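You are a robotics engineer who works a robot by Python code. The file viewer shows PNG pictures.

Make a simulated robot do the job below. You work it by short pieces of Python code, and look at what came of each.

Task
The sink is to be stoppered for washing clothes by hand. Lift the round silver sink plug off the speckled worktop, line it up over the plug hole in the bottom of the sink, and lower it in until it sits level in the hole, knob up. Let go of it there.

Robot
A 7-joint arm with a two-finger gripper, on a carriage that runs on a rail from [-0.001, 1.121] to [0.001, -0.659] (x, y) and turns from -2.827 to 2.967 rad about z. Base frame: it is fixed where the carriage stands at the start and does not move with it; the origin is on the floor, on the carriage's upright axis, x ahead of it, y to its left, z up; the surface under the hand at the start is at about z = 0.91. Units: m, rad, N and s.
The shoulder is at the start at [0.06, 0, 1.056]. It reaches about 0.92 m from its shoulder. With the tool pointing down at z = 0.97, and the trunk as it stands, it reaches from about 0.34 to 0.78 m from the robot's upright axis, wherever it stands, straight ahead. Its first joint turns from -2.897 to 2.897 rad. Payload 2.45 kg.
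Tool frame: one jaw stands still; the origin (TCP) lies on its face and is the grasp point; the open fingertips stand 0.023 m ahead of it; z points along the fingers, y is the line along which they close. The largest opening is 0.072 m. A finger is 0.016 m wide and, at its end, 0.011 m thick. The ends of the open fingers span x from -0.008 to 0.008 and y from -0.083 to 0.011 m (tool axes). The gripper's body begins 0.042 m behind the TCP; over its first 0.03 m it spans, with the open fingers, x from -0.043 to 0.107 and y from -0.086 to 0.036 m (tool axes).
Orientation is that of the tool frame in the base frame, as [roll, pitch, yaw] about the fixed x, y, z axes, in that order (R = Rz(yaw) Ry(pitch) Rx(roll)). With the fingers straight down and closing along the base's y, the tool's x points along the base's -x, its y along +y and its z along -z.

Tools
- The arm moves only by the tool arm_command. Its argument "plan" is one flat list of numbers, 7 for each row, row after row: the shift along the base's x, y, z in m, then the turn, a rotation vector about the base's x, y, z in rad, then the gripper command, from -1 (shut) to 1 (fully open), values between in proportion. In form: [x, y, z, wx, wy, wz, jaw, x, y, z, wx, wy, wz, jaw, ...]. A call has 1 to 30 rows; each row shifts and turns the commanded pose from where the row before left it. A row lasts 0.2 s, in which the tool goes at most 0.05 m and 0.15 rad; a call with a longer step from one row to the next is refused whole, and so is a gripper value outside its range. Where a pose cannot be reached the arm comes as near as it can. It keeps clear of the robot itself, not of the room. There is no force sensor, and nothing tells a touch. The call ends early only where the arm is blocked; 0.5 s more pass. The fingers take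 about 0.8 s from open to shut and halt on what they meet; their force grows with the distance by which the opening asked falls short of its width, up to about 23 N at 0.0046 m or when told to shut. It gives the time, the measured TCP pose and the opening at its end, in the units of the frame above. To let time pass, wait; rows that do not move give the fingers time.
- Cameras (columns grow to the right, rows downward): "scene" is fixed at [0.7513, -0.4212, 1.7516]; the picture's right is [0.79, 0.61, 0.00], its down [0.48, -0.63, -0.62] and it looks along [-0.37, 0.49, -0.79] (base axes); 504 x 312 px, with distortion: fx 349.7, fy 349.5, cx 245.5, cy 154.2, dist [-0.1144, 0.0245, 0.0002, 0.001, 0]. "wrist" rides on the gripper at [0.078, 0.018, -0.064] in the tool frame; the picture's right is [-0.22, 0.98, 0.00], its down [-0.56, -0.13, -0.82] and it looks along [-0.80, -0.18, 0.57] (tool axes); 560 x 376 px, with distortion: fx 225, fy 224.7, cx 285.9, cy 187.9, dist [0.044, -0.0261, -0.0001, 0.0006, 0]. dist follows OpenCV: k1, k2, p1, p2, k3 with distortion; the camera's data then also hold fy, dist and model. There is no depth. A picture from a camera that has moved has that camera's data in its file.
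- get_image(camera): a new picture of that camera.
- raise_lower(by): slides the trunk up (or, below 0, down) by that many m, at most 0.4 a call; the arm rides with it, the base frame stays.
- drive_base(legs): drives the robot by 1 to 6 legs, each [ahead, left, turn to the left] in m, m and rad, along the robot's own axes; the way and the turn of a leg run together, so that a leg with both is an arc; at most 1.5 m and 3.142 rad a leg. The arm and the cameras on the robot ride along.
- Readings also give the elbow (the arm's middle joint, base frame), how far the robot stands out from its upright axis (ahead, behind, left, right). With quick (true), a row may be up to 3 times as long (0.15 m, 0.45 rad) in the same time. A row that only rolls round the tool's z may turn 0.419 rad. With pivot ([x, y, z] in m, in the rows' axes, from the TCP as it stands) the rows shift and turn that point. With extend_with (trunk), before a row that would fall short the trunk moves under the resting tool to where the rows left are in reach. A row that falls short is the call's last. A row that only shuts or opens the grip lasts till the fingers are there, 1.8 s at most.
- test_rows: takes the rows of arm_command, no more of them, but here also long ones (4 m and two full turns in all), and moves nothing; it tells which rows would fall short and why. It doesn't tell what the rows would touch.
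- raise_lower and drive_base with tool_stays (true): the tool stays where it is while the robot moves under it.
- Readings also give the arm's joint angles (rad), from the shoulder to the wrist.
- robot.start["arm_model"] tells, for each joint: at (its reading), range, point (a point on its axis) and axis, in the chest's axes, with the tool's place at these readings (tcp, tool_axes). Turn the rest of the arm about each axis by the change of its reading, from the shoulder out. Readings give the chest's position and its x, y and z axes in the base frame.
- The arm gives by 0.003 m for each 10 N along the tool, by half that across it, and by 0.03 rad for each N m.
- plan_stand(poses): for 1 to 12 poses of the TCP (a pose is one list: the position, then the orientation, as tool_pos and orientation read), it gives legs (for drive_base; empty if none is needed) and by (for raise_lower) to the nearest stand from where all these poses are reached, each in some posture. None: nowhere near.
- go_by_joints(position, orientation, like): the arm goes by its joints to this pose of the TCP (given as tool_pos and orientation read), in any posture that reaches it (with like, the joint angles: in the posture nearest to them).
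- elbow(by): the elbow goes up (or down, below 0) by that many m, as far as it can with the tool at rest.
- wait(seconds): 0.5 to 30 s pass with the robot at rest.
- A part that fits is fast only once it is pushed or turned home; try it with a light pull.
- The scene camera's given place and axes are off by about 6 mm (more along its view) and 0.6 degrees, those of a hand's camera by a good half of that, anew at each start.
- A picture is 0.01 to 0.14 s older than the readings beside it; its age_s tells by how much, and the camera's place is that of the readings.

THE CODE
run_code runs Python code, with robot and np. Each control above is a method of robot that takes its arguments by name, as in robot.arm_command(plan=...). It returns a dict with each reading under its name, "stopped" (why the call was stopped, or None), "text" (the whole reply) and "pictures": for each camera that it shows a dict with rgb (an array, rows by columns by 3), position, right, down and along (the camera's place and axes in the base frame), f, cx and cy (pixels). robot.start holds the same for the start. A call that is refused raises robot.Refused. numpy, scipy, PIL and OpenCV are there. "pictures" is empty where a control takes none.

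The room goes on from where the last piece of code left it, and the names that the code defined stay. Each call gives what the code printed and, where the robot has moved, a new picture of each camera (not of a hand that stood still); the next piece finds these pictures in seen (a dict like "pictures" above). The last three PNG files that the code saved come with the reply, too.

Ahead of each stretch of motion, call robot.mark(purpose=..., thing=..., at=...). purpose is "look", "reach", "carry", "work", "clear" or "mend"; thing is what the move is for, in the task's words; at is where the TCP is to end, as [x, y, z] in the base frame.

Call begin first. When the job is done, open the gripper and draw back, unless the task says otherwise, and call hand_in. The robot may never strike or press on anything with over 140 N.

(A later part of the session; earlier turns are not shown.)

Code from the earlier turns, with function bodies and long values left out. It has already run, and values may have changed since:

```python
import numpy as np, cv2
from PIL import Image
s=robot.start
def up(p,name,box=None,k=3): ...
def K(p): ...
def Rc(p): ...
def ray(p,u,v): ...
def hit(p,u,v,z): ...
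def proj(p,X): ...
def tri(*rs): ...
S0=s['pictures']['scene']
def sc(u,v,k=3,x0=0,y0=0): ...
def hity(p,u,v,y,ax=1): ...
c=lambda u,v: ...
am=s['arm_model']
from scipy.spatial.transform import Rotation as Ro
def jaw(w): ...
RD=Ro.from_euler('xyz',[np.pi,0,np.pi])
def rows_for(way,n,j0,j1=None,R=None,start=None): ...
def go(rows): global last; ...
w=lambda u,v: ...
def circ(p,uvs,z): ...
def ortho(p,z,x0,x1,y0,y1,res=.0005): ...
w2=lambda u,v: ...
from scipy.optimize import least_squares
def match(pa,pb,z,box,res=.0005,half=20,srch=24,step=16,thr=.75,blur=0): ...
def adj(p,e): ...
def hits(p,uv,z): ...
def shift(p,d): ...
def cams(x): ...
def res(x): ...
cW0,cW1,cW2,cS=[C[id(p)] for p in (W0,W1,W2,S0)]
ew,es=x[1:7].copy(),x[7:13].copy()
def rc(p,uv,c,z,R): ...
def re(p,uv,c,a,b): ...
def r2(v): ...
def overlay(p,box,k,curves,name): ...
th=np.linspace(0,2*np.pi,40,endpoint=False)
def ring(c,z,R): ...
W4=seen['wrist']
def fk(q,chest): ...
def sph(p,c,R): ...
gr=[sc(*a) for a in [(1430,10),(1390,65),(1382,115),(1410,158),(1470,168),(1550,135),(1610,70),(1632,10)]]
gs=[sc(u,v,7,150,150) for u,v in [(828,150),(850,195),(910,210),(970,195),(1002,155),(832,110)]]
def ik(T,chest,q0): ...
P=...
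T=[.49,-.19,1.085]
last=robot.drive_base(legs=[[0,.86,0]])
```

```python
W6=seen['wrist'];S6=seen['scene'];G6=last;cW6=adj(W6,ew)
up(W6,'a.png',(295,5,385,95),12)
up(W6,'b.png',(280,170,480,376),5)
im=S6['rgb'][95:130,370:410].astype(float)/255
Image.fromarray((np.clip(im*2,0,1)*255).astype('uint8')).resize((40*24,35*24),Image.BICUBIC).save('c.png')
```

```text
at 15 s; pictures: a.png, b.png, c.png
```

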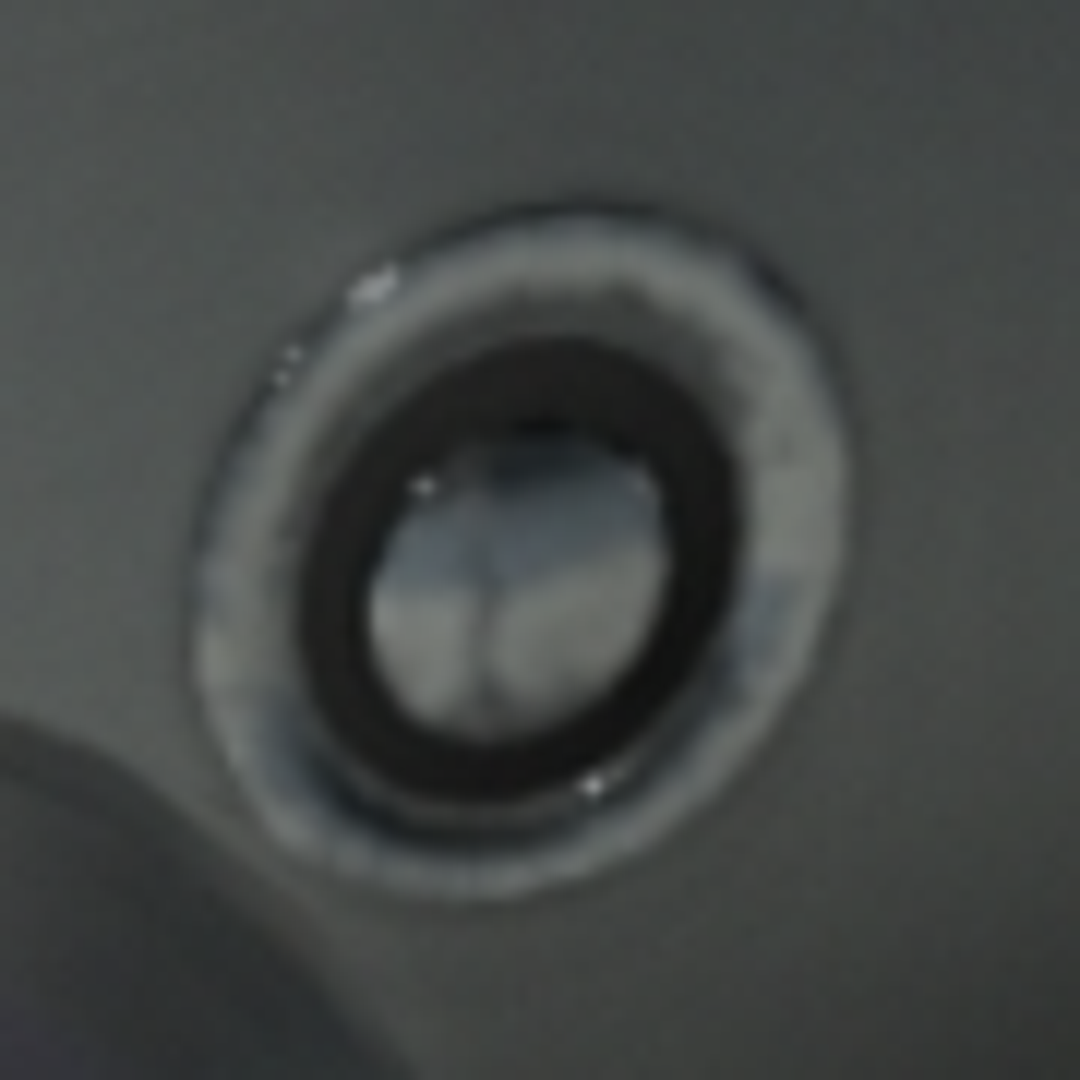

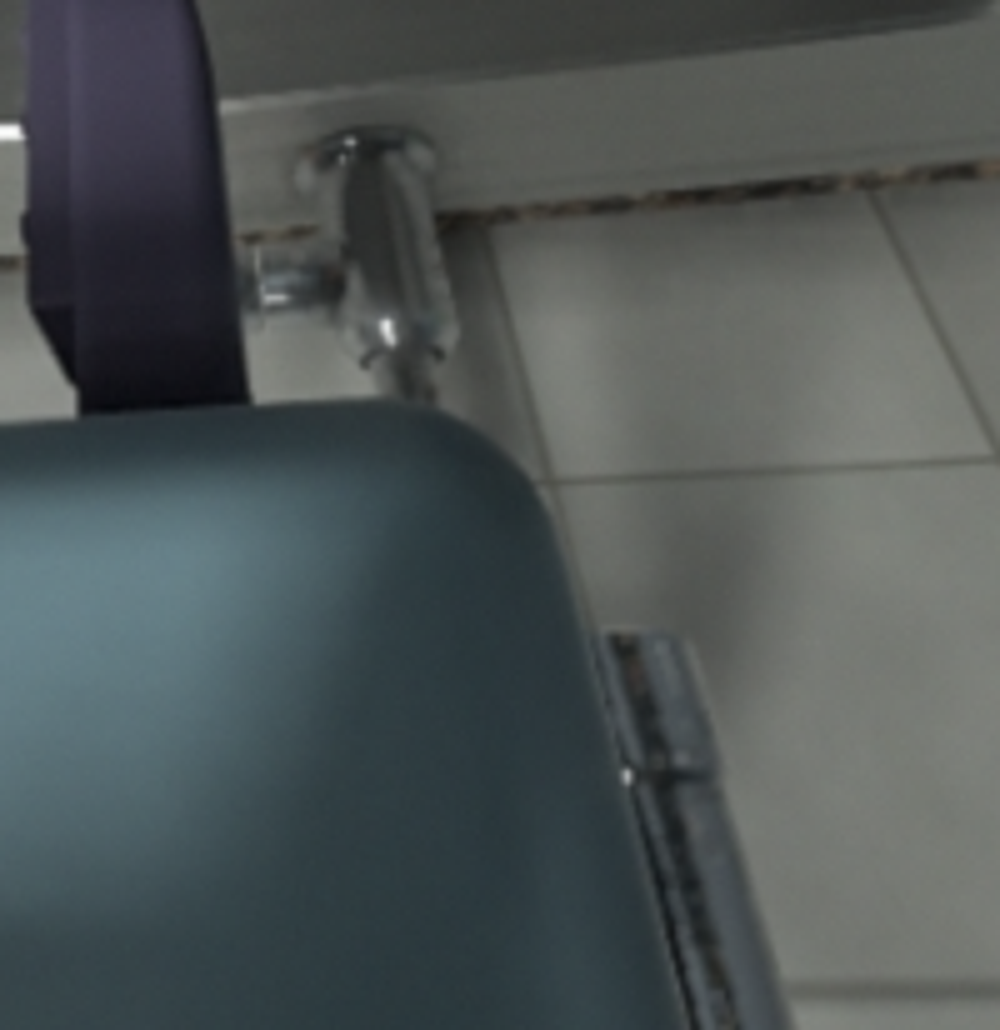

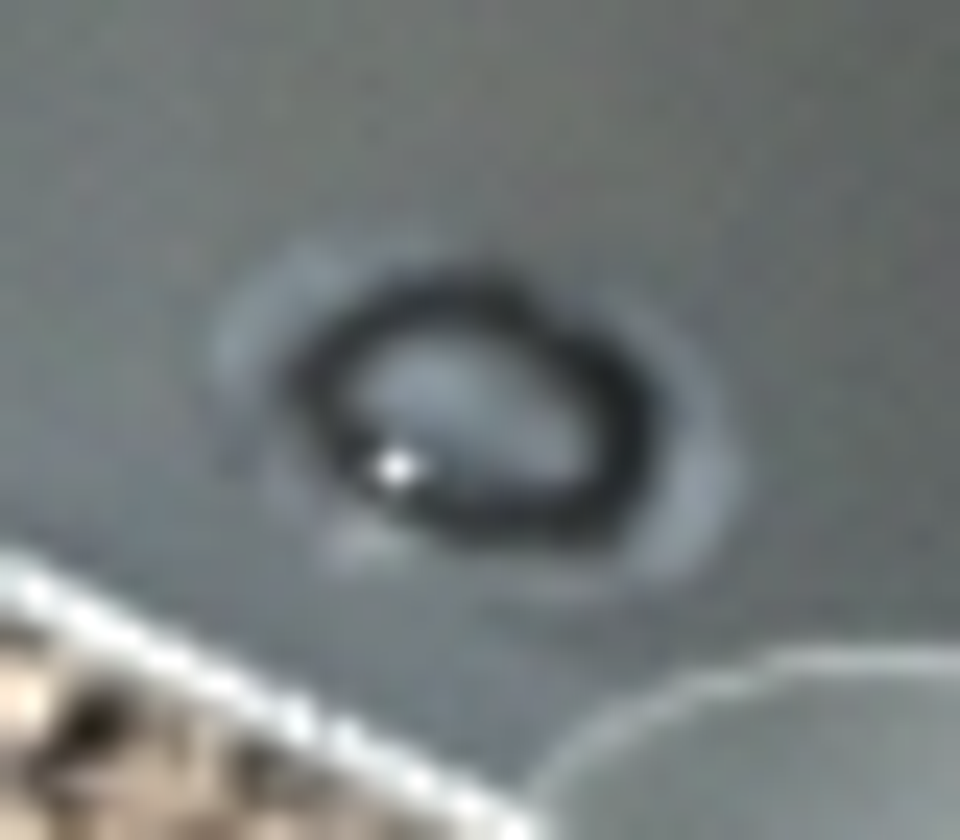

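```python
d6=lambda u,v: sc(u,v,12,295,5)
out6=[d6(*a) for a in [(580,195),(470,212),(360,275),(265,375),(200,510),(188,650),(225,780),(310,868),(440,905),(580,885),(700,815),(795,705),(848,570),(848,420),(800,295),(700,215)]]
in6=[d6(*a) for a in [(560,335),(450,365),(360,440),(305,550),(298,650),(345,750),(440,802),(540,795),(650,735),(725,630),(745,520),(715,410),(640,350)]]
dm6=[d6(*a) for a in [(540,430),(420,475),(368,590),(395,695),(490,742),(600,695),(668,570),(640,465)]]
for nm,L in(('out',out6),('in',in6),('dome',dm6)):
    print(nm,[circ(cW6,L,z) for z in(.73,.74,.75)])
c6=circ(cW6,in6,.74)[0];u6=proj(cW6,np.r_[c6,.74])[0]
for cs,cw in((cS,cW6),(S0,W6)):
    print('drain',tri(ray(cw,*u6),ray(cs,*sc(472,412,24,370,95))))
    print('spout',tri(ray(cw,*sc(635,635,5,280,170)),ray(cs,*sc(1292,105))))
    print('tapbase',tri(ray(cw,*sc(368,165,5,280,170)),ray(cs,*sc(1378,312))))
for uv in[(262,199),(480,170),(130,110),(75,10),(520,155),(555,100)]: print(uv,hit(cW6,*uv,.912))
print(tri(ray(cW6,445,97),ray(cS,*c(815,595))))
```

```text
out [(array([0.6171, 0.7279]), np.float64(0.048), np.float64(0.00032)), (array([0.6122, 0.7269]), np.float64(0.0469), np.float64(0.00031)), (array([0.6074, 0.7258]), np.float64(0.0458), np.float64(0.00031))]
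in [(array([0.6171, 0.7284]), np.float64(0.032), np.float64(0.00019)), (array([0.6122, 0.7273]), np.float64(0.0312), np.float64(0.00018)), (array([0.6073, 0.7262]), np.float64(0.0305), np.float64(0.00018))]
dome [(array([0.6175, 0.728 ]), np.float64(0.0216), np.float64(0.00042)), (array([0.6126, 0.7269]), np.float64(0.0211), np.float64(0.00041)), (array([0.6077, 0.7258]), np.float64(0.0205), np.float64(0.0004))]
drain (array([0.6085, 0.7266, 0.7481]), [np.float64(0.00029468319504639376), np.float64(0.00029468319504635473)])
spout (array([0.6313, 0.7333, 1.1175]), [np.float64(0.0005349847217813525), np.float64(0.0005349847217820425)])
tapbase (array([0.819 , 0.7293, 0.9175]), [np.float64(0.0015843672737569615), np.float64(0.001584367273756641)])
drain (array([0.6083, 0.7292, 0.7529]), [np.float64(0.0037251000976039252), np.float64(0.003725100097603764)])
spout (array([0.6342, 0.7375, 1.12  ]), [np.float64(0.004385965545102786), np.float64(0.004385965545102341)])
tapbase (array([0.8215, 0.7333, 0.919 ]), [np.float64(0.0062578374819612995), np.float64(0.006257837481961359)])
(262, 199) [0.772  0.5517 0.912 ]
(480, 170) [0.7646 0.9287 0.912 ]
(130, 110) [0.5396 0.4558 0.912 ]
(75, 10) [0.4409 0.4864 0.912 ]
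(520, 155) [0.7377 0.9717 0.912 ]
(555, 100) [0.6374 0.9588 0.912 ]
(array([0.7401, 0.9299, 0.7468]), [np.float64(0.0012803847436973347), np.float64(0.0012803847436975821)])
at 15 s; pictures: none, as the robot has not moved
```

```python
robot.mark(purpose='carry',thing='sink plug',at=[.488,.666,.906])
last=robot.raise_lower(by=-.18);print(last['text'])
```

```text
clock: 18.1
tool_pos: [0.4874, 0.6671, 0.907]
orientation: [3.141, -0.002, 3.141]
width: 0.0196
joint angles: [0.363, 0.367, -0.073, 1.806, -0.278, 1.138, -0.764]
elbow: [0.2276, 0.7903, 1.2389]
trunk travel left (down, up): [-0.359, 0.231]
robot x, y, heading: [-0.0014, 0.8606, -0.005]
stands out: [0.554, 0.228, 0.472, 1.729]
chest position: [-0.0009, 0.8594, 0.8765]
chest axes: [[1.0, -0.0046, -0.0001], [0.0046, 1.0, 0.0], [0.0001, 0.0, 1.0]]
at 18 s; pictures: scene, wrist
```

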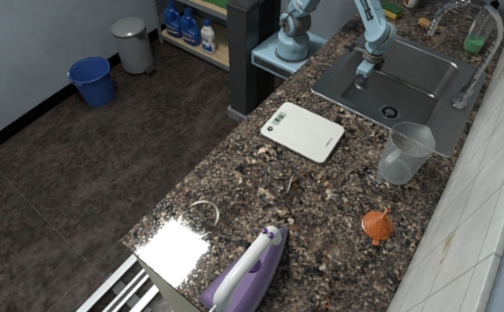

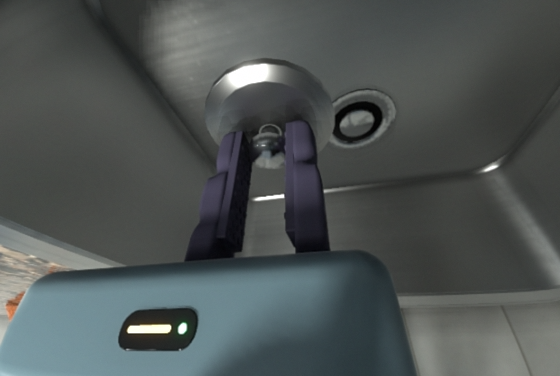

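```python
W7=seen['wrist'];S7=seen['scene'];G7=last;cW7=adj(W7,ew)
up(W7,'a.png',(315,75,410,160),12)
up(W7,'b.png',(190,45,350,185),8)
up(W4,'c.png',(190,45,350,185),8)
```

```text
at 18 s; pictures: a.png, b.png, c.png
```

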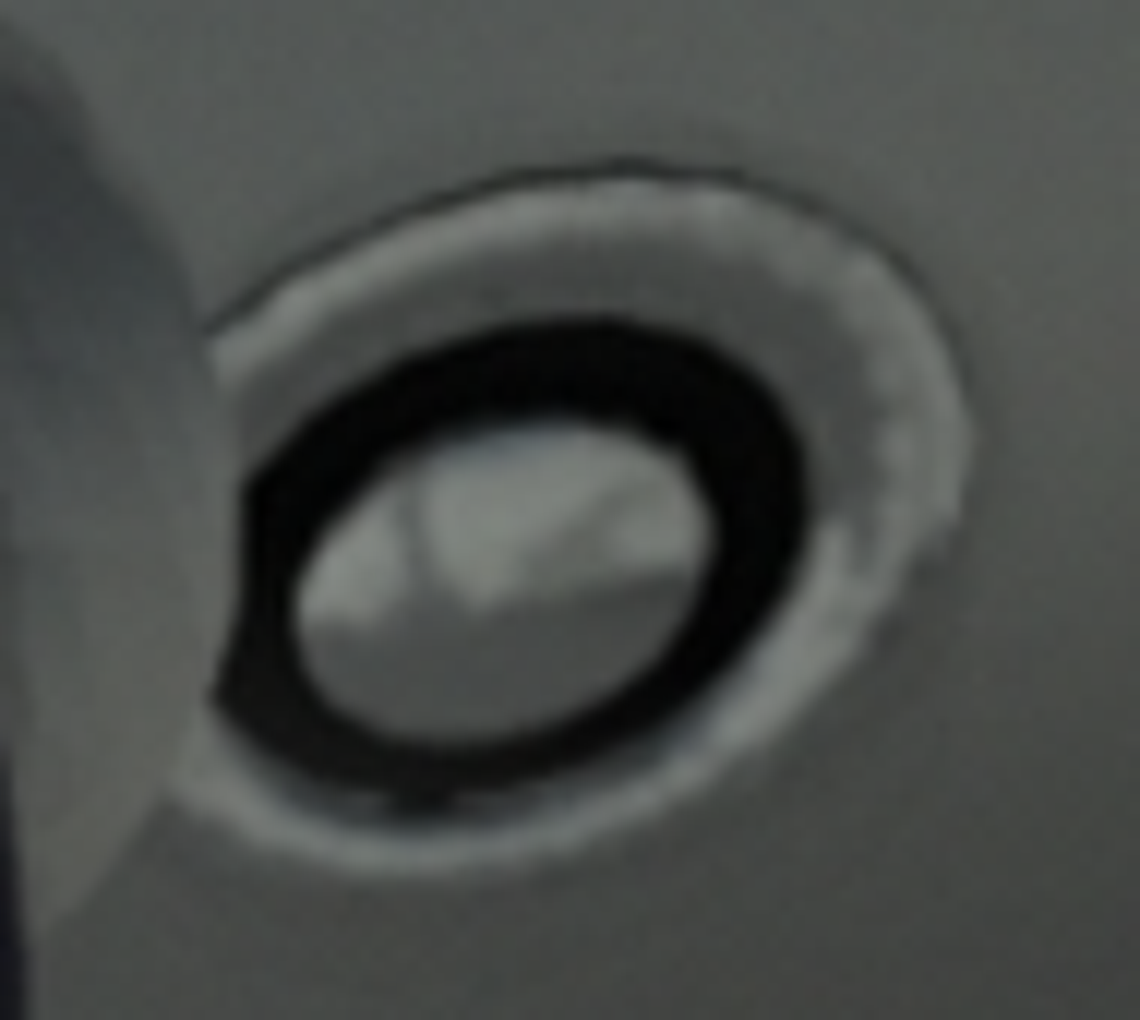

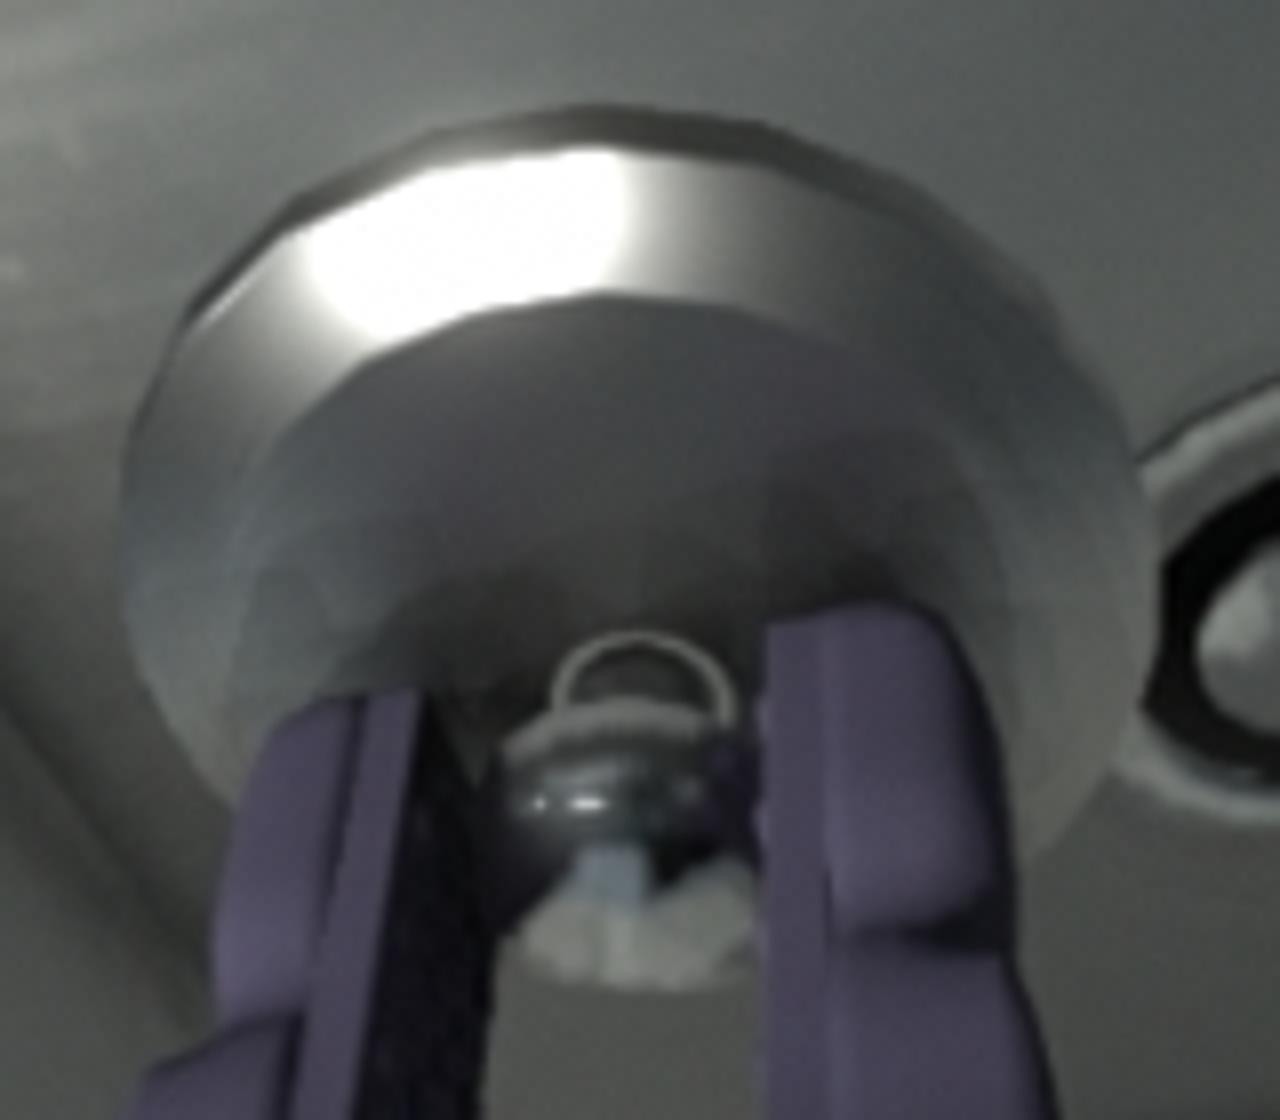

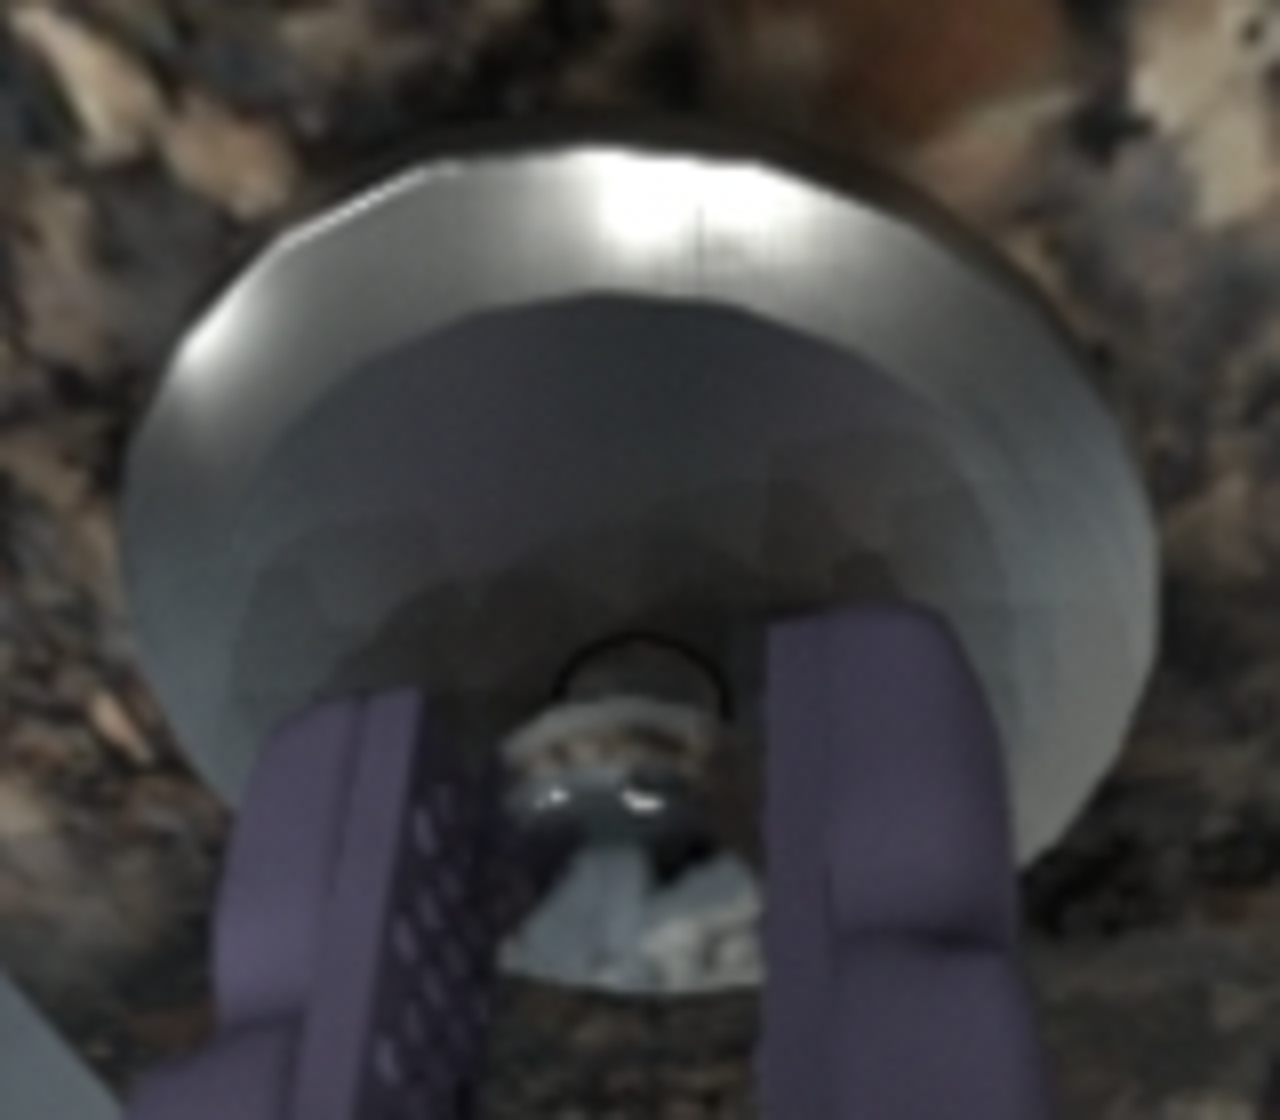

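```python
d7=lambda u,v: sc(u,v,12,315,75)
out7=[d7(*a) for a in [(215,322),(340,232),(480,175),(630,155),(770,180),(890,255),(960,360),(975,450),(950,545),(870,655),(760,758),(610,838),(450,878),(320,868),(200,820)]]
in7=[d7(*a) for a in [(250,485),(330,405),(450,340),(580,315),(690,335),(775,400),(808,490),(795,575),(735,665),(630,740),(500,790),(360,790),(270,755),(220,705)]]
dm7=[d7(*a) for a in [(295,610),(330,530),(420,450),(540,415),(650,430),(712,510),(695,600),(610,695),(480,742),(360,722)]]
for nm,L6,L7 in(('out',out6,out7),('in',in6,in7),('dome',dm6,dm7)):
    f=lambda v:np.r_[rc(cW6,L6,v[:2],v[2],v[3]),rc(cW7,L7,v[:2],v[2],v[3])]*1000
    o=least_squares(f,[.61,.727,.748,.03],x_scale=.001);print(nm,o.x,np.std(o.fun))
h=lambda u,v: sc(u,v,8,190,45)
pTop=[h(*a) for a in [(600,147),(435,168),(280,240),(180,352),(125,480),(125,600),(165,720),(230,808),(760,163),(910,225),(1040,330),(1120,440),(1158,560),(1150,680),(1105,785),(1025,865),(520,975),(640,992),(755,985)]]
pIn=[h(*a) for a in [(605,293),(480,313),(360,365),(275,440),(740,308),(860,355),(950,425)]]
pBot=[h(*a) for a in [(600,103),(440,130),(300,198),(760,122),(910,185),(1035,285)]]
tp=np.array(G7['tool_pos'])
for dz in(-.029,-.031,-.033,-.035,-.037):
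    print(dz,[(c_-tp[:2],R,e) for c_,R,e in [circ(cW7,L,tp[2]+dz) for L in(pTop,pIn,pBot)]])
```

```text
out [0.6155 0.7281 0.7332 0.0472] 0.863386624817286
in [0.6129 0.7276 0.7386 0.0311] 0.31290724024064254
dome [0.6116 0.7273 0.7417 0.0211] 0.4805509466926634
-0.029 [(array([-0.0017, -0.0104]), np.float64(0.0332), np.float64(0.00018)), (array([-0.0001, -0.0111]), np.float64(0.0273), np.float64(9e-05)), (array([-0.0056, -0.0092]), np.float64(0.0312), np.float64(3e-05))]
-0.031 [(array([-0.0001, -0.0109]), np.float64(0.0339), np.float64(0.00018)), (array([ 0.0016, -0.0117]), np.float64(0.0279), np.float64(9e-05)), (array([-0.0041, -0.0097]), np.float64(0.0319), np.float64(3e-05))]
-0.033 [(array([ 0.0015, -0.0114]), np.float64(0.0346), np.float64(0.00018)), (array([ 0.0032, -0.0122]), np.float64(0.0285), np.float64(9e-05)), (array([-0.0025, -0.0102]), np.float64(0.0326), np.float64(3e-05))]
-0.035 [(array([ 0.0031, -0.012 ]), np.float64(0.0353), np.float64(0.00019)), (array([ 0.0048, -0.0128]), np.float64(0.029), np.float64(9e-05)), (array([-0.001 , -0.0107]), np.float64(0.0332), np.float64(3e-05))]
-0.037 [(array([ 0.0047, -0.0125]), np.float64(0.036), np.float64(0.00019)), (array([ 0.0065, -0.0133]), np.float64(0.0296), np.float64(0.0001)), (array([ 0.0005, -0.0112]), np.float64(0.0339), np.float64(3e-05))]
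at 18 s; pictures: none, as the robot has not moved
```

```python
T=[.611,.7383,.812]
r=rows_for([[.512,.676,.858],[.555,.702,.825],T],9,-1,R=RD)
Q=np.array(last['tool_pos'])+np.cumsum(np.array(r)[:,:3],0)
ch=np.array(last['chest position']);q=np.array(last['joint angles'])
sp=np.array([[.631,.733,z] for z in np.linspace(1.115,1.2,8)])
for t in Q:
    q=ik(t,ch,q);P=fk(q,ch)[0]
    seg=np.vstack([np.linspace(P[3],P[4],20),np.linspace(P[4],P[5],40)])
    print(t,np.linalg.norm(seg[:,None]-sp,axis=2).min().round(3))
print(robot.test_rows(plan=[float(a) for b in r+[[0,0,-.045,0,0,0,-1]] for a in b])['text'])
```

```text
[0.4895 0.6674 0.9005] 0.159
[0.4961 0.6694 0.8841] 0.157
[0.5078 0.6742 0.8637] 0.153
[0.5253 0.6831 0.844 ] 0.147
[0.5484 0.6978 0.8279] 0.137
[0.5709 0.7121 0.8193] 0.125
[0.591  0.7251 0.814 ] 0.116
[0.6055 0.7346 0.8122] 0.11
[0.611  0.7383 0.812 ] 0.108
every row is in reach
at 18 s; pictures: scene, wrist
```

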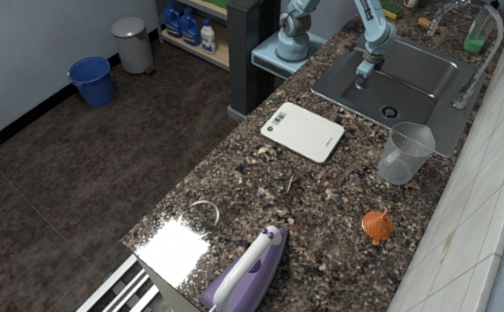

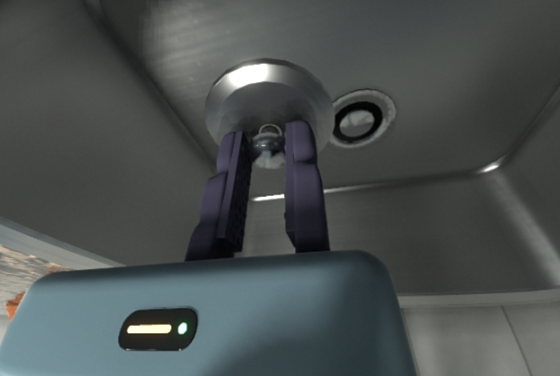

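```python
robot.mark(purpose='carry',thing='sink plug',at=T)
go(r)
```

```text
clock: 20.4
tool_pos: [0.6131, 0.7389, 0.8121]
orientation: [3.141, -0.002, 3.141]
width: 0.0196
joint angles: [0.178, 0.691, -0.052, 1.548, -0.241, 1.058, -0.532]
elbow: [0.3439, 0.8051, 1.1662]
joints allow a turn about the tool's z of: [5.411, -2.967]
trunk travel left (down, up): [-0.359, 0.231]
robot x, y, heading: [-0.0014, 0.8606, -0.005]
stands out: [0.675, 0.228, 0.472, 1.729]
chest position: [-0.001, 0.8594, 0.8764]
chest axes: [[1.0, -0.0046, 0.0], [0.0046, 1.0, 0.0], [0.0, 0.0, 1.0]]
at 20 s; pictures: scene, wrist
```

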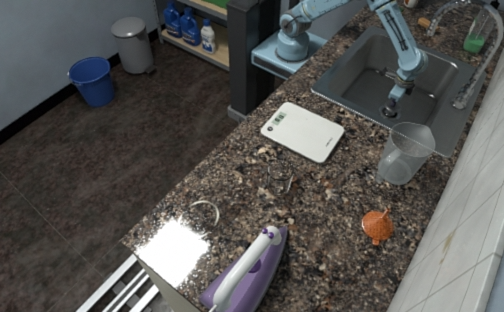

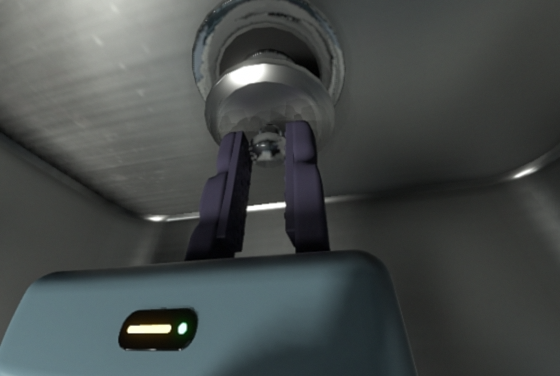

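```python
W8=seen['wrist'];S8=seen['scene'];G8=last;cW8=adj(W8,ew)
im=W8['rgb'][0:135,180:360].astype(float)/255
Image.fromarray((im**.7*255).astype('uint8')).resize((180*8,135*8),Image.BICUBIC).save('a.png')
up(S8,'b.png',(340,0,504,150),6)
```

```text
at 20 s; pictures: a.png, b.png
```

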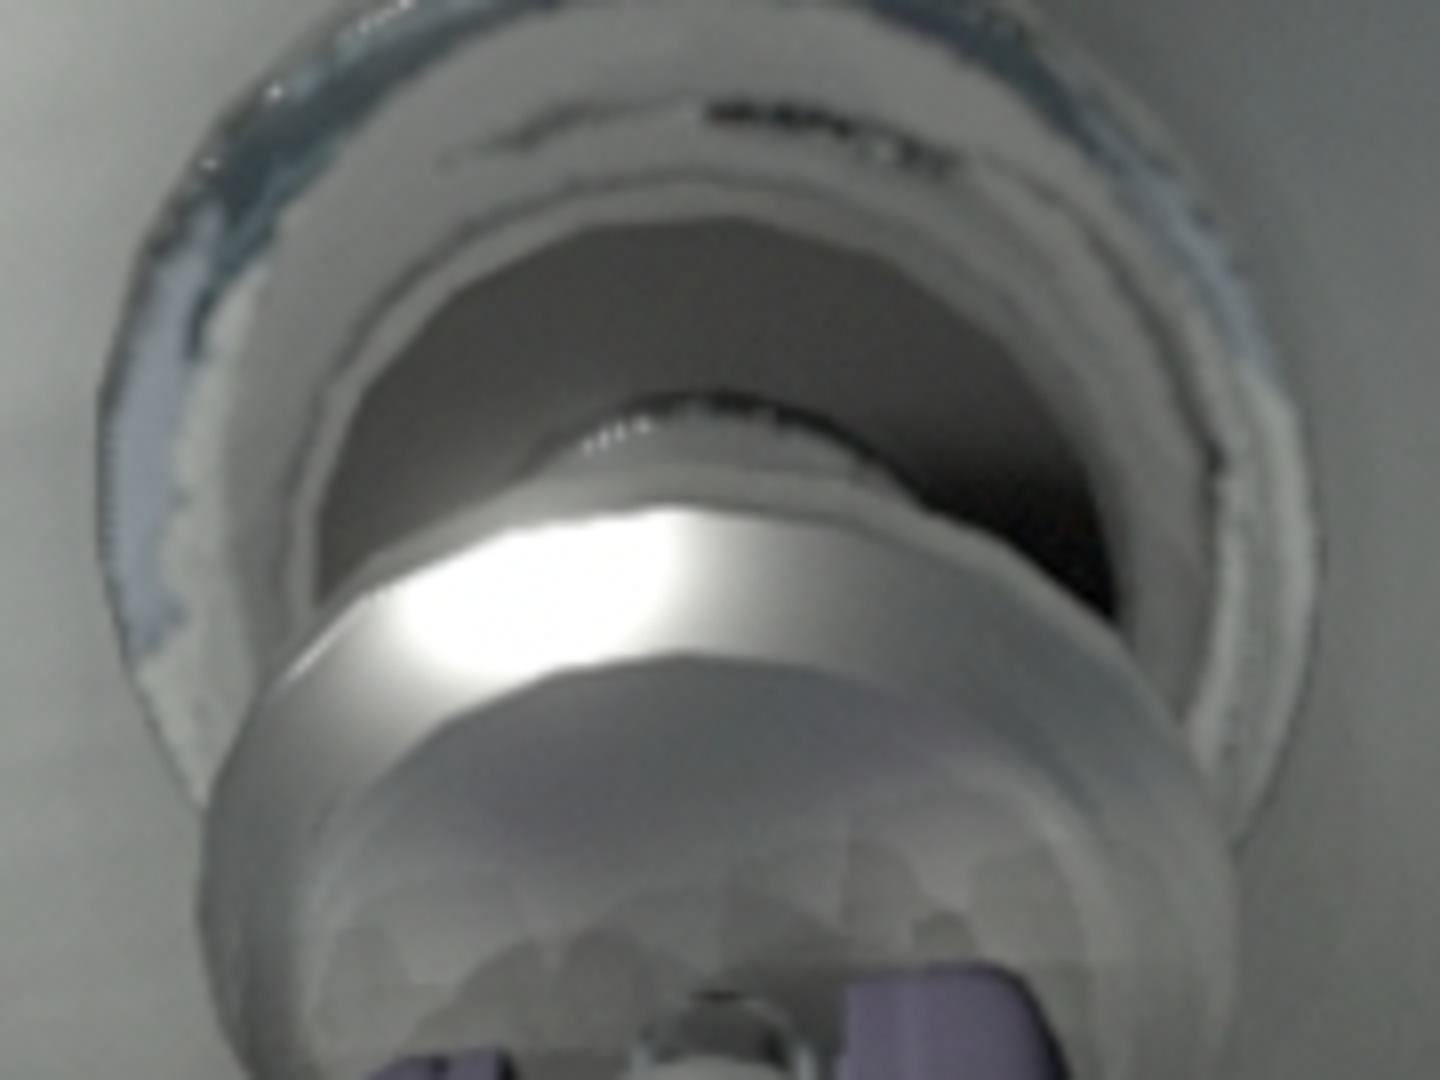

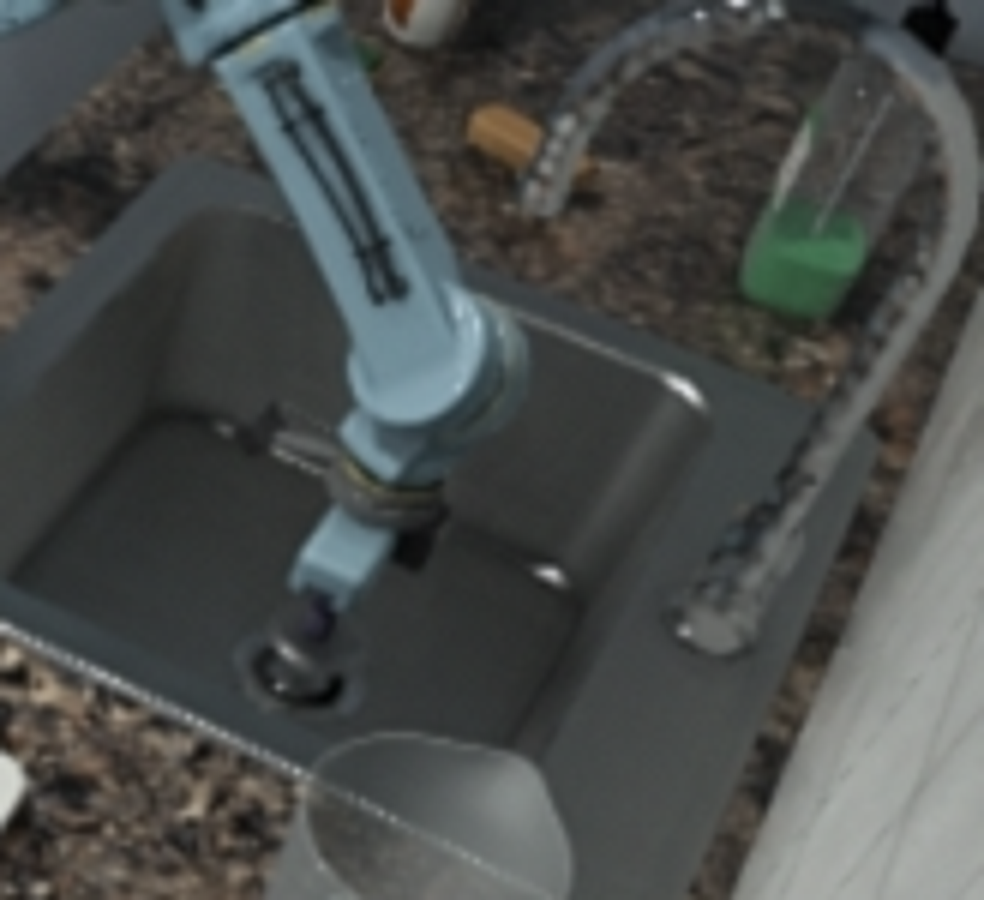

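```python
d8=lambda u,v: sc(u,v,8,180,0)
out8=[d8(*a) for a in [(345,8),(225,115),(140,250),(100,400),(97,550),(135,695),(195,805),(1030,22),(1165,145),(1255,285),(1310,440),(1325,590),(1305,730),(1250,835)]]
in8=[d8(*a) for a in [(315,590),(322,500),(360,400),(445,298),(580,230),(735,218),(885,262),(1005,355),(1085,480),(1117,600)]]
dm8=[d8(*a) for a in [(510,480),(560,435),(630,402),(720,390),(800,405),(865,445),(915,495)]]
for nm,L6,L7,L8 in(('out',out6,out7,out8),('in',in6,in7,in8),('dome',dm6,dm7,dm8)):
    f=lambda v:np.r_[rc(cW6,L6,v[:2],v[2],v[3])/2,rc(cW7,L7,v[:2],v[2],v[3])/2,rc(cW8,L8,v[:2],v[2],v[3])]*1000
    o=least_squares(f,[.61,.727,.748,.03],x_scale=.001);print(nm,o.x,np.std(o.fun))
    for z in(.735,.74,.745,.75): print('   ',z,[np.r_[a,b] for a,b,_ in (circ(cW6,L6,z),circ(cW7,L7,z),circ(cW8,L8,z))])
print('plug',circ(cW8,pTop,G8['tool_pos'][2]-.031))
```

```text
out [0.612  0.7269 0.7385 0.0467] 0.5579557408665556
    0.735 [array([0.6147, 0.7274, 0.0475]), array([0.6141, 0.729 , 0.046 ]), array([0.6145, 0.7259, 0.0483])]
    0.74 [array([0.6122, 0.7269, 0.0469]), array([0.6098, 0.728 , 0.045 ]), array([0.6117, 0.7269, 0.0466])]
    0.745 [array([0.6098, 0.7263, 0.0463]), array([0.6055, 0.727 , 0.0441]), array([0.609 , 0.728 , 0.0449])]
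    0.75 [array([0.6074, 0.7258, 0.0458]), array([0.6012, 0.726 , 0.0431]), array([0.6062, 0.729 , 0.0432])]
in [0.611  0.7272 0.7409 0.031 ] 0.23349715932003678
    0.735 [array([0.6146, 0.7279, 0.0316]), array([0.616 , 0.7285, 0.0314]), array([0.6139, 0.726 , 0.0322])]
    0.74 [array([0.6122, 0.7273, 0.0312]), array([0.6117, 0.7275, 0.0307]), array([0.6111, 0.727 , 0.0311])]
    0.745 [array([0.6097, 0.7268, 0.0309]), array([0.6073, 0.7266, 0.0301]), array([0.6084, 0.7281, 0.0299])]
    0.75 [array([0.6073, 0.7262, 0.0305]), array([0.603 , 0.7256, 0.0294]), array([0.6056, 0.7291, 0.0288])]
dome [0.6109 0.7273 0.7424 0.0211] 0.2732609290083722
    0.735 [array([0.615 , 0.7275, 0.0213]), array([0.6174, 0.729 , 0.0217]), array([0.6128, 0.7263, 0.0204])]
    0.74 [array([0.6126, 0.7269, 0.0211]), array([0.613 , 0.7281, 0.0213]), array([0.61  , 0.7273, 0.0196])]
    0.745 [array([0.6101, 0.7264, 0.0208]), array([0.6086, 0.7271, 0.0208]), array([0.6073, 0.7284, 0.0189])]
    0.75 [array([0.6077, 0.7258, 0.0205]), array([0.6043, 0.7261, 0.0204]), array([0.6046, 0.7294, 0.0182])]
plug (array([0.6119, 0.7291]), np.float64(0.0333), np.float64(0.00018))
at 20 s; pictures: none, as the robot has not moved
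```

```python
def plug_in(cam,L=pTop,z0=None):
    o=least_squares(lambda v:rc(cam,L,v[:2],v[2],.034)*1000,[.61,.727,cam['position'][2]-.095],x_scale=.001);return o.x
def hole_in(cam,L,R=.031):
    o=least_squares(lambda v:rc(cam,L,v[:2],v[2],R)*1000,[.61,.727,.741],x_scale=.001);return o.x
pp,hh=plug_in(cW8),hole_in(cW8,in8);print(pp,hh,hole_in(cW8,out8,.0465))
tp=np.array(last['tool_pos']);dxy=hh[:2]-pp[:2];print(dxy, pp[2]-.0056-hh[2])
T=[tp[0]+dxy[0],tp[1]+dxy[1],.7800]
robot.mark(purpose='carry',thing='sink plug',at=T)
go(rows_for([[T[0],T[1],.793],T],7,-1))
```

```text
[0.6134 0.7286 0.7792] [0.611  0.7271 0.7403] [0.6116 0.727  0.7403]
[-0.0024 -0.0015] 0.033292085305986374
clock: 22.1
tool_pos: [0.6098, 0.7364, 0.7792]
orientation: [3.141, -0.002, 3.141]
width: 0.0196
joint angles: [0.185, 0.731, -0.047, 1.587, -0.213, 0.965, -0.51]
elbow: [0.3513, 0.8017, 1.1536]
joints allow a turn about the tool's z of: [5.411, -2.967]
trunk travel left (down, up): [-0.359, 0.231]
robot x, y, heading: [-0.0014, 0.8606, -0.005]
stands out: [0.671, 0.228, 0.472, 1.729]
chest position: [-0.0009, 0.8594, 0.8764]
chest axes: [[1.0, -0.0046, -0.0001], [0.0046, 1.0, 0.0001], [0.0001, -0.0001, 1.0]]
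at 22 s; pictures: scene, wrist
```

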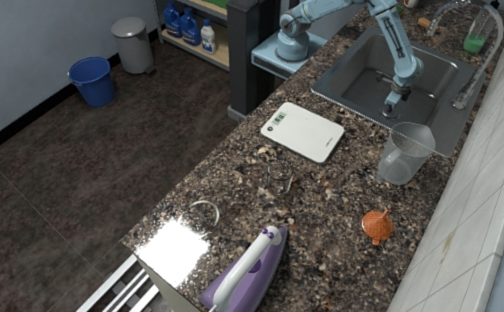

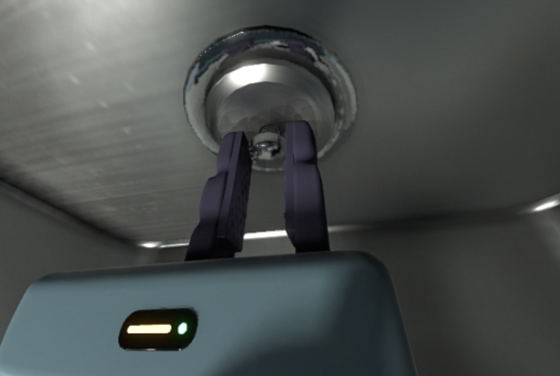

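```python
W9=seen['wrist'];G9=last;cW9=adj(W9,ew)
im=W9['rgb'][15:185,170:370].astype(float)/255
Image.fromarray((im**.7*255).astype('uint8')).resize((200*7,170*7),Image.BICUBIC).save('a.png')
pp=plug_in(cW9);print(pp)
overlay(cW9,(170,15,370,185),7,[(ring(pp,pp[2],.034),'red'),(ring(hh,.7403,.0465),'lime'),(ring(hh,.7403,.031),'yellow')],'b.png')
```

```text
[0.6093 0.7254 0.7484]
at 22 s; pictures: a.png, b.png
```

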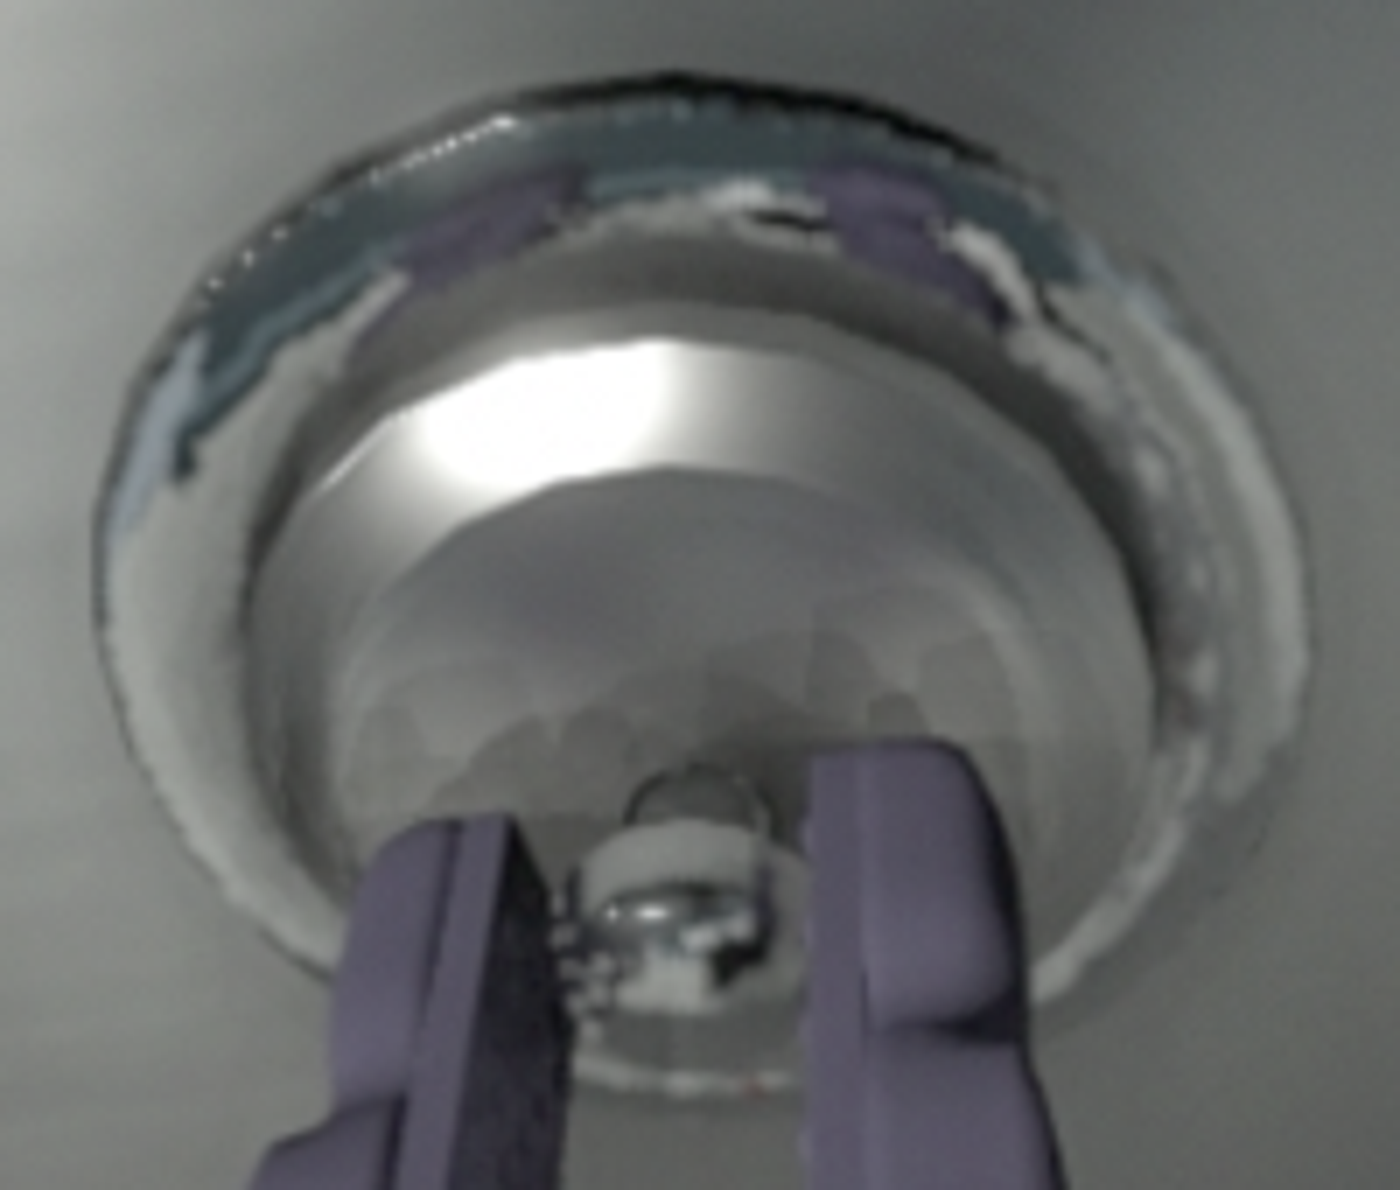

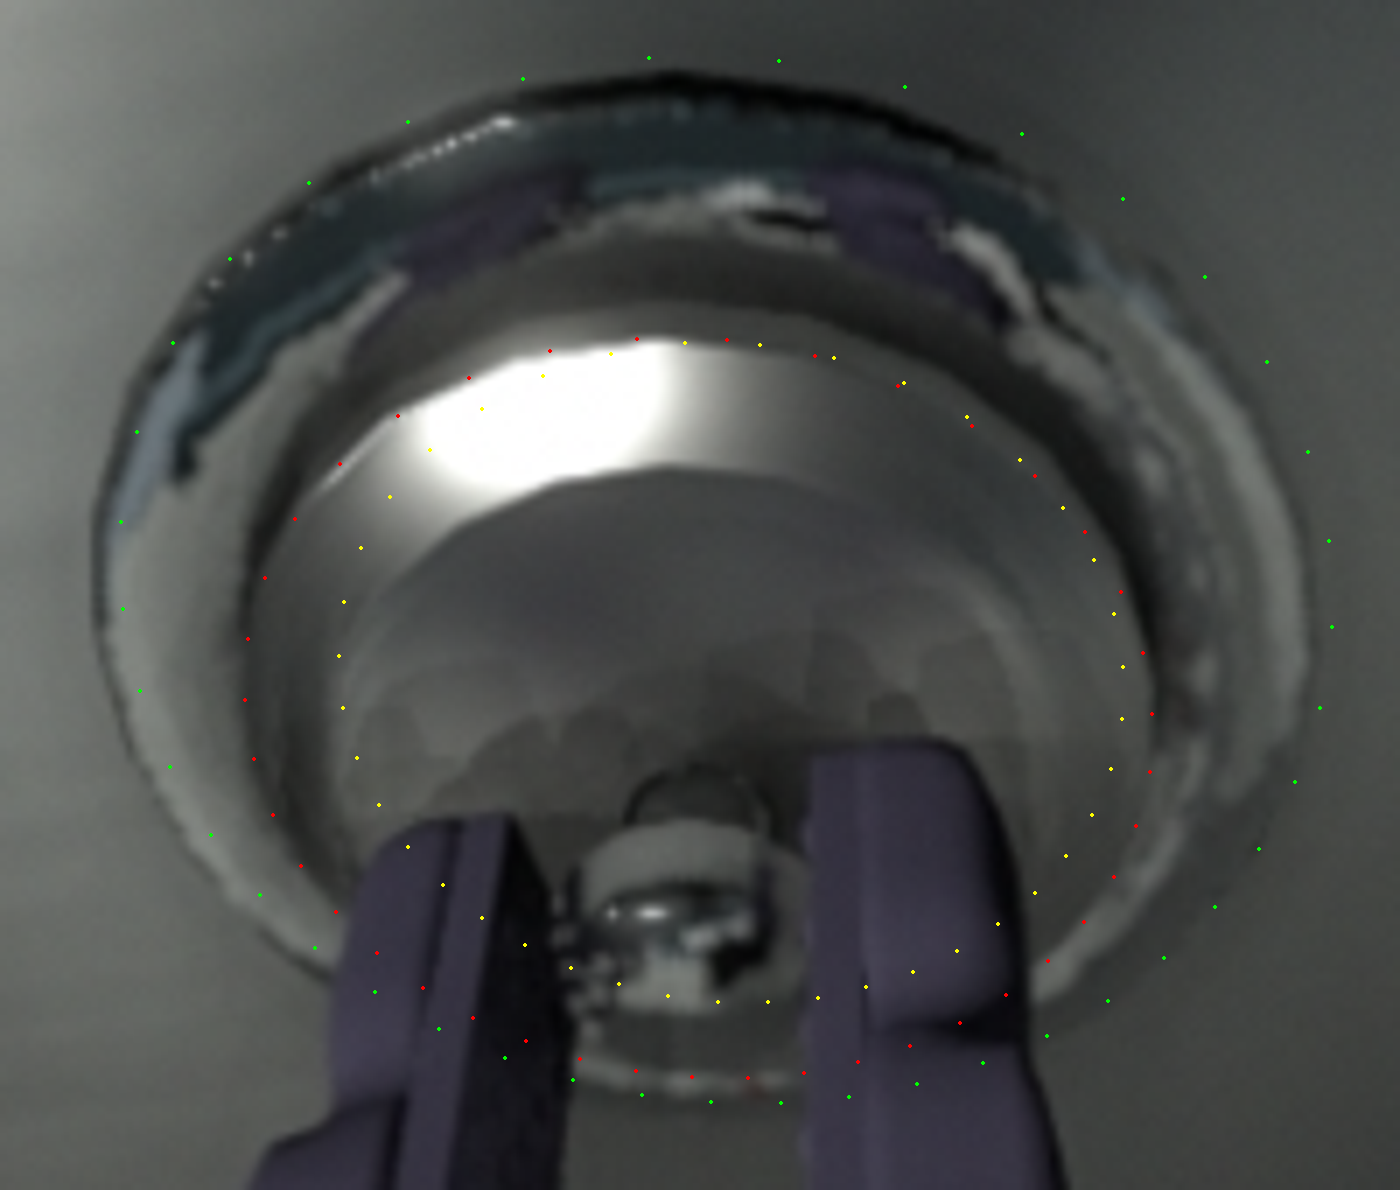

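```python
d9=lambda u,v: sc(u,v,7,170,15)
out9=[d9(*a) for a in [(675,70),(490,98),(330,172),(205,285),(125,410),(90,560),(105,690),(150,790),(230,900),(325,980),(850,95),(1005,158),(1155,265),(1250,400),(1305,560),(1312,700),(690,1098),(1040,1008)]]
h9=hole_in(cW9,out9,.0465);print(pp,h9,h9-pp,pp[2]-.0056-h9[2], rc(cW9,out9,h9[:2],h9[2],.0465).round(4))
```

```text
[0.6093 0.7254 0.7484] [0.6111 0.7247 0.7398] [ 0.0018 -0.0007 -0.0086] 0.002966989472201864 [-0.0002 -0.0005 -0.0008 -0.0009 -0.0005  0.0001  0.0006  0.0006  0.0008
  0.0007 -0.0001 -0.0001  0.0003  0.0003  0.0007  0.0017 -0.0008 -0.0023]
at 22 s; pictures: none, as the robot has not moved
```

```python
tp=np.array(last['tool_pos']);T=list(tp+[.001,-.0005,-.0042])
robot.mark(purpose='carry',thing='sink plug',at=T)
go([[.001,-.0005,-.0015,0,0,0,-1],[0,0,-.0017,0,0,0,-1],[0,0,-.001,0,0,0,-1]])
W10=robot.get_image(camera='wrist')['pictures']['wrist'];cW10=adj(W10,ew)
im=W10['rgb'][15:185,170:370].astype(float)/255
Image.fromarray((im**.7*255).astype('uint8')).resize((200*7,170*7),Image.BICUBIC).save('a.png')
```

```text
clock: 22.8
tool_pos: [0.6105, 0.7334, 0.7772]
orientation: [-3.14, -0.001, 3.141]
width: 0.0196
joint angles: [0.187, 0.737, -0.047, 1.581, -0.213, 0.965, -0.511]
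elbow: [0.3532, 0.8003, 1.1529]
joints allow a turn about the tool's z of: [5.411, -2.967]
trunk travel left (down, up): [-0.359, 0.231]
robot x, y, heading: [-0.0014, 0.8606, -0.005]
stands out: [0.672, 0.228, 0.472, 1.729]
chest position: [-0.0012, 0.8593, 0.8765]
chest axes: [[1.0, -0.0048, 0.0003], [0.0048, 1.0, 0.0001], [-0.0003, -0.0001, 1.0]]
at 23 s; pictures: scene, wrist, a.png
```

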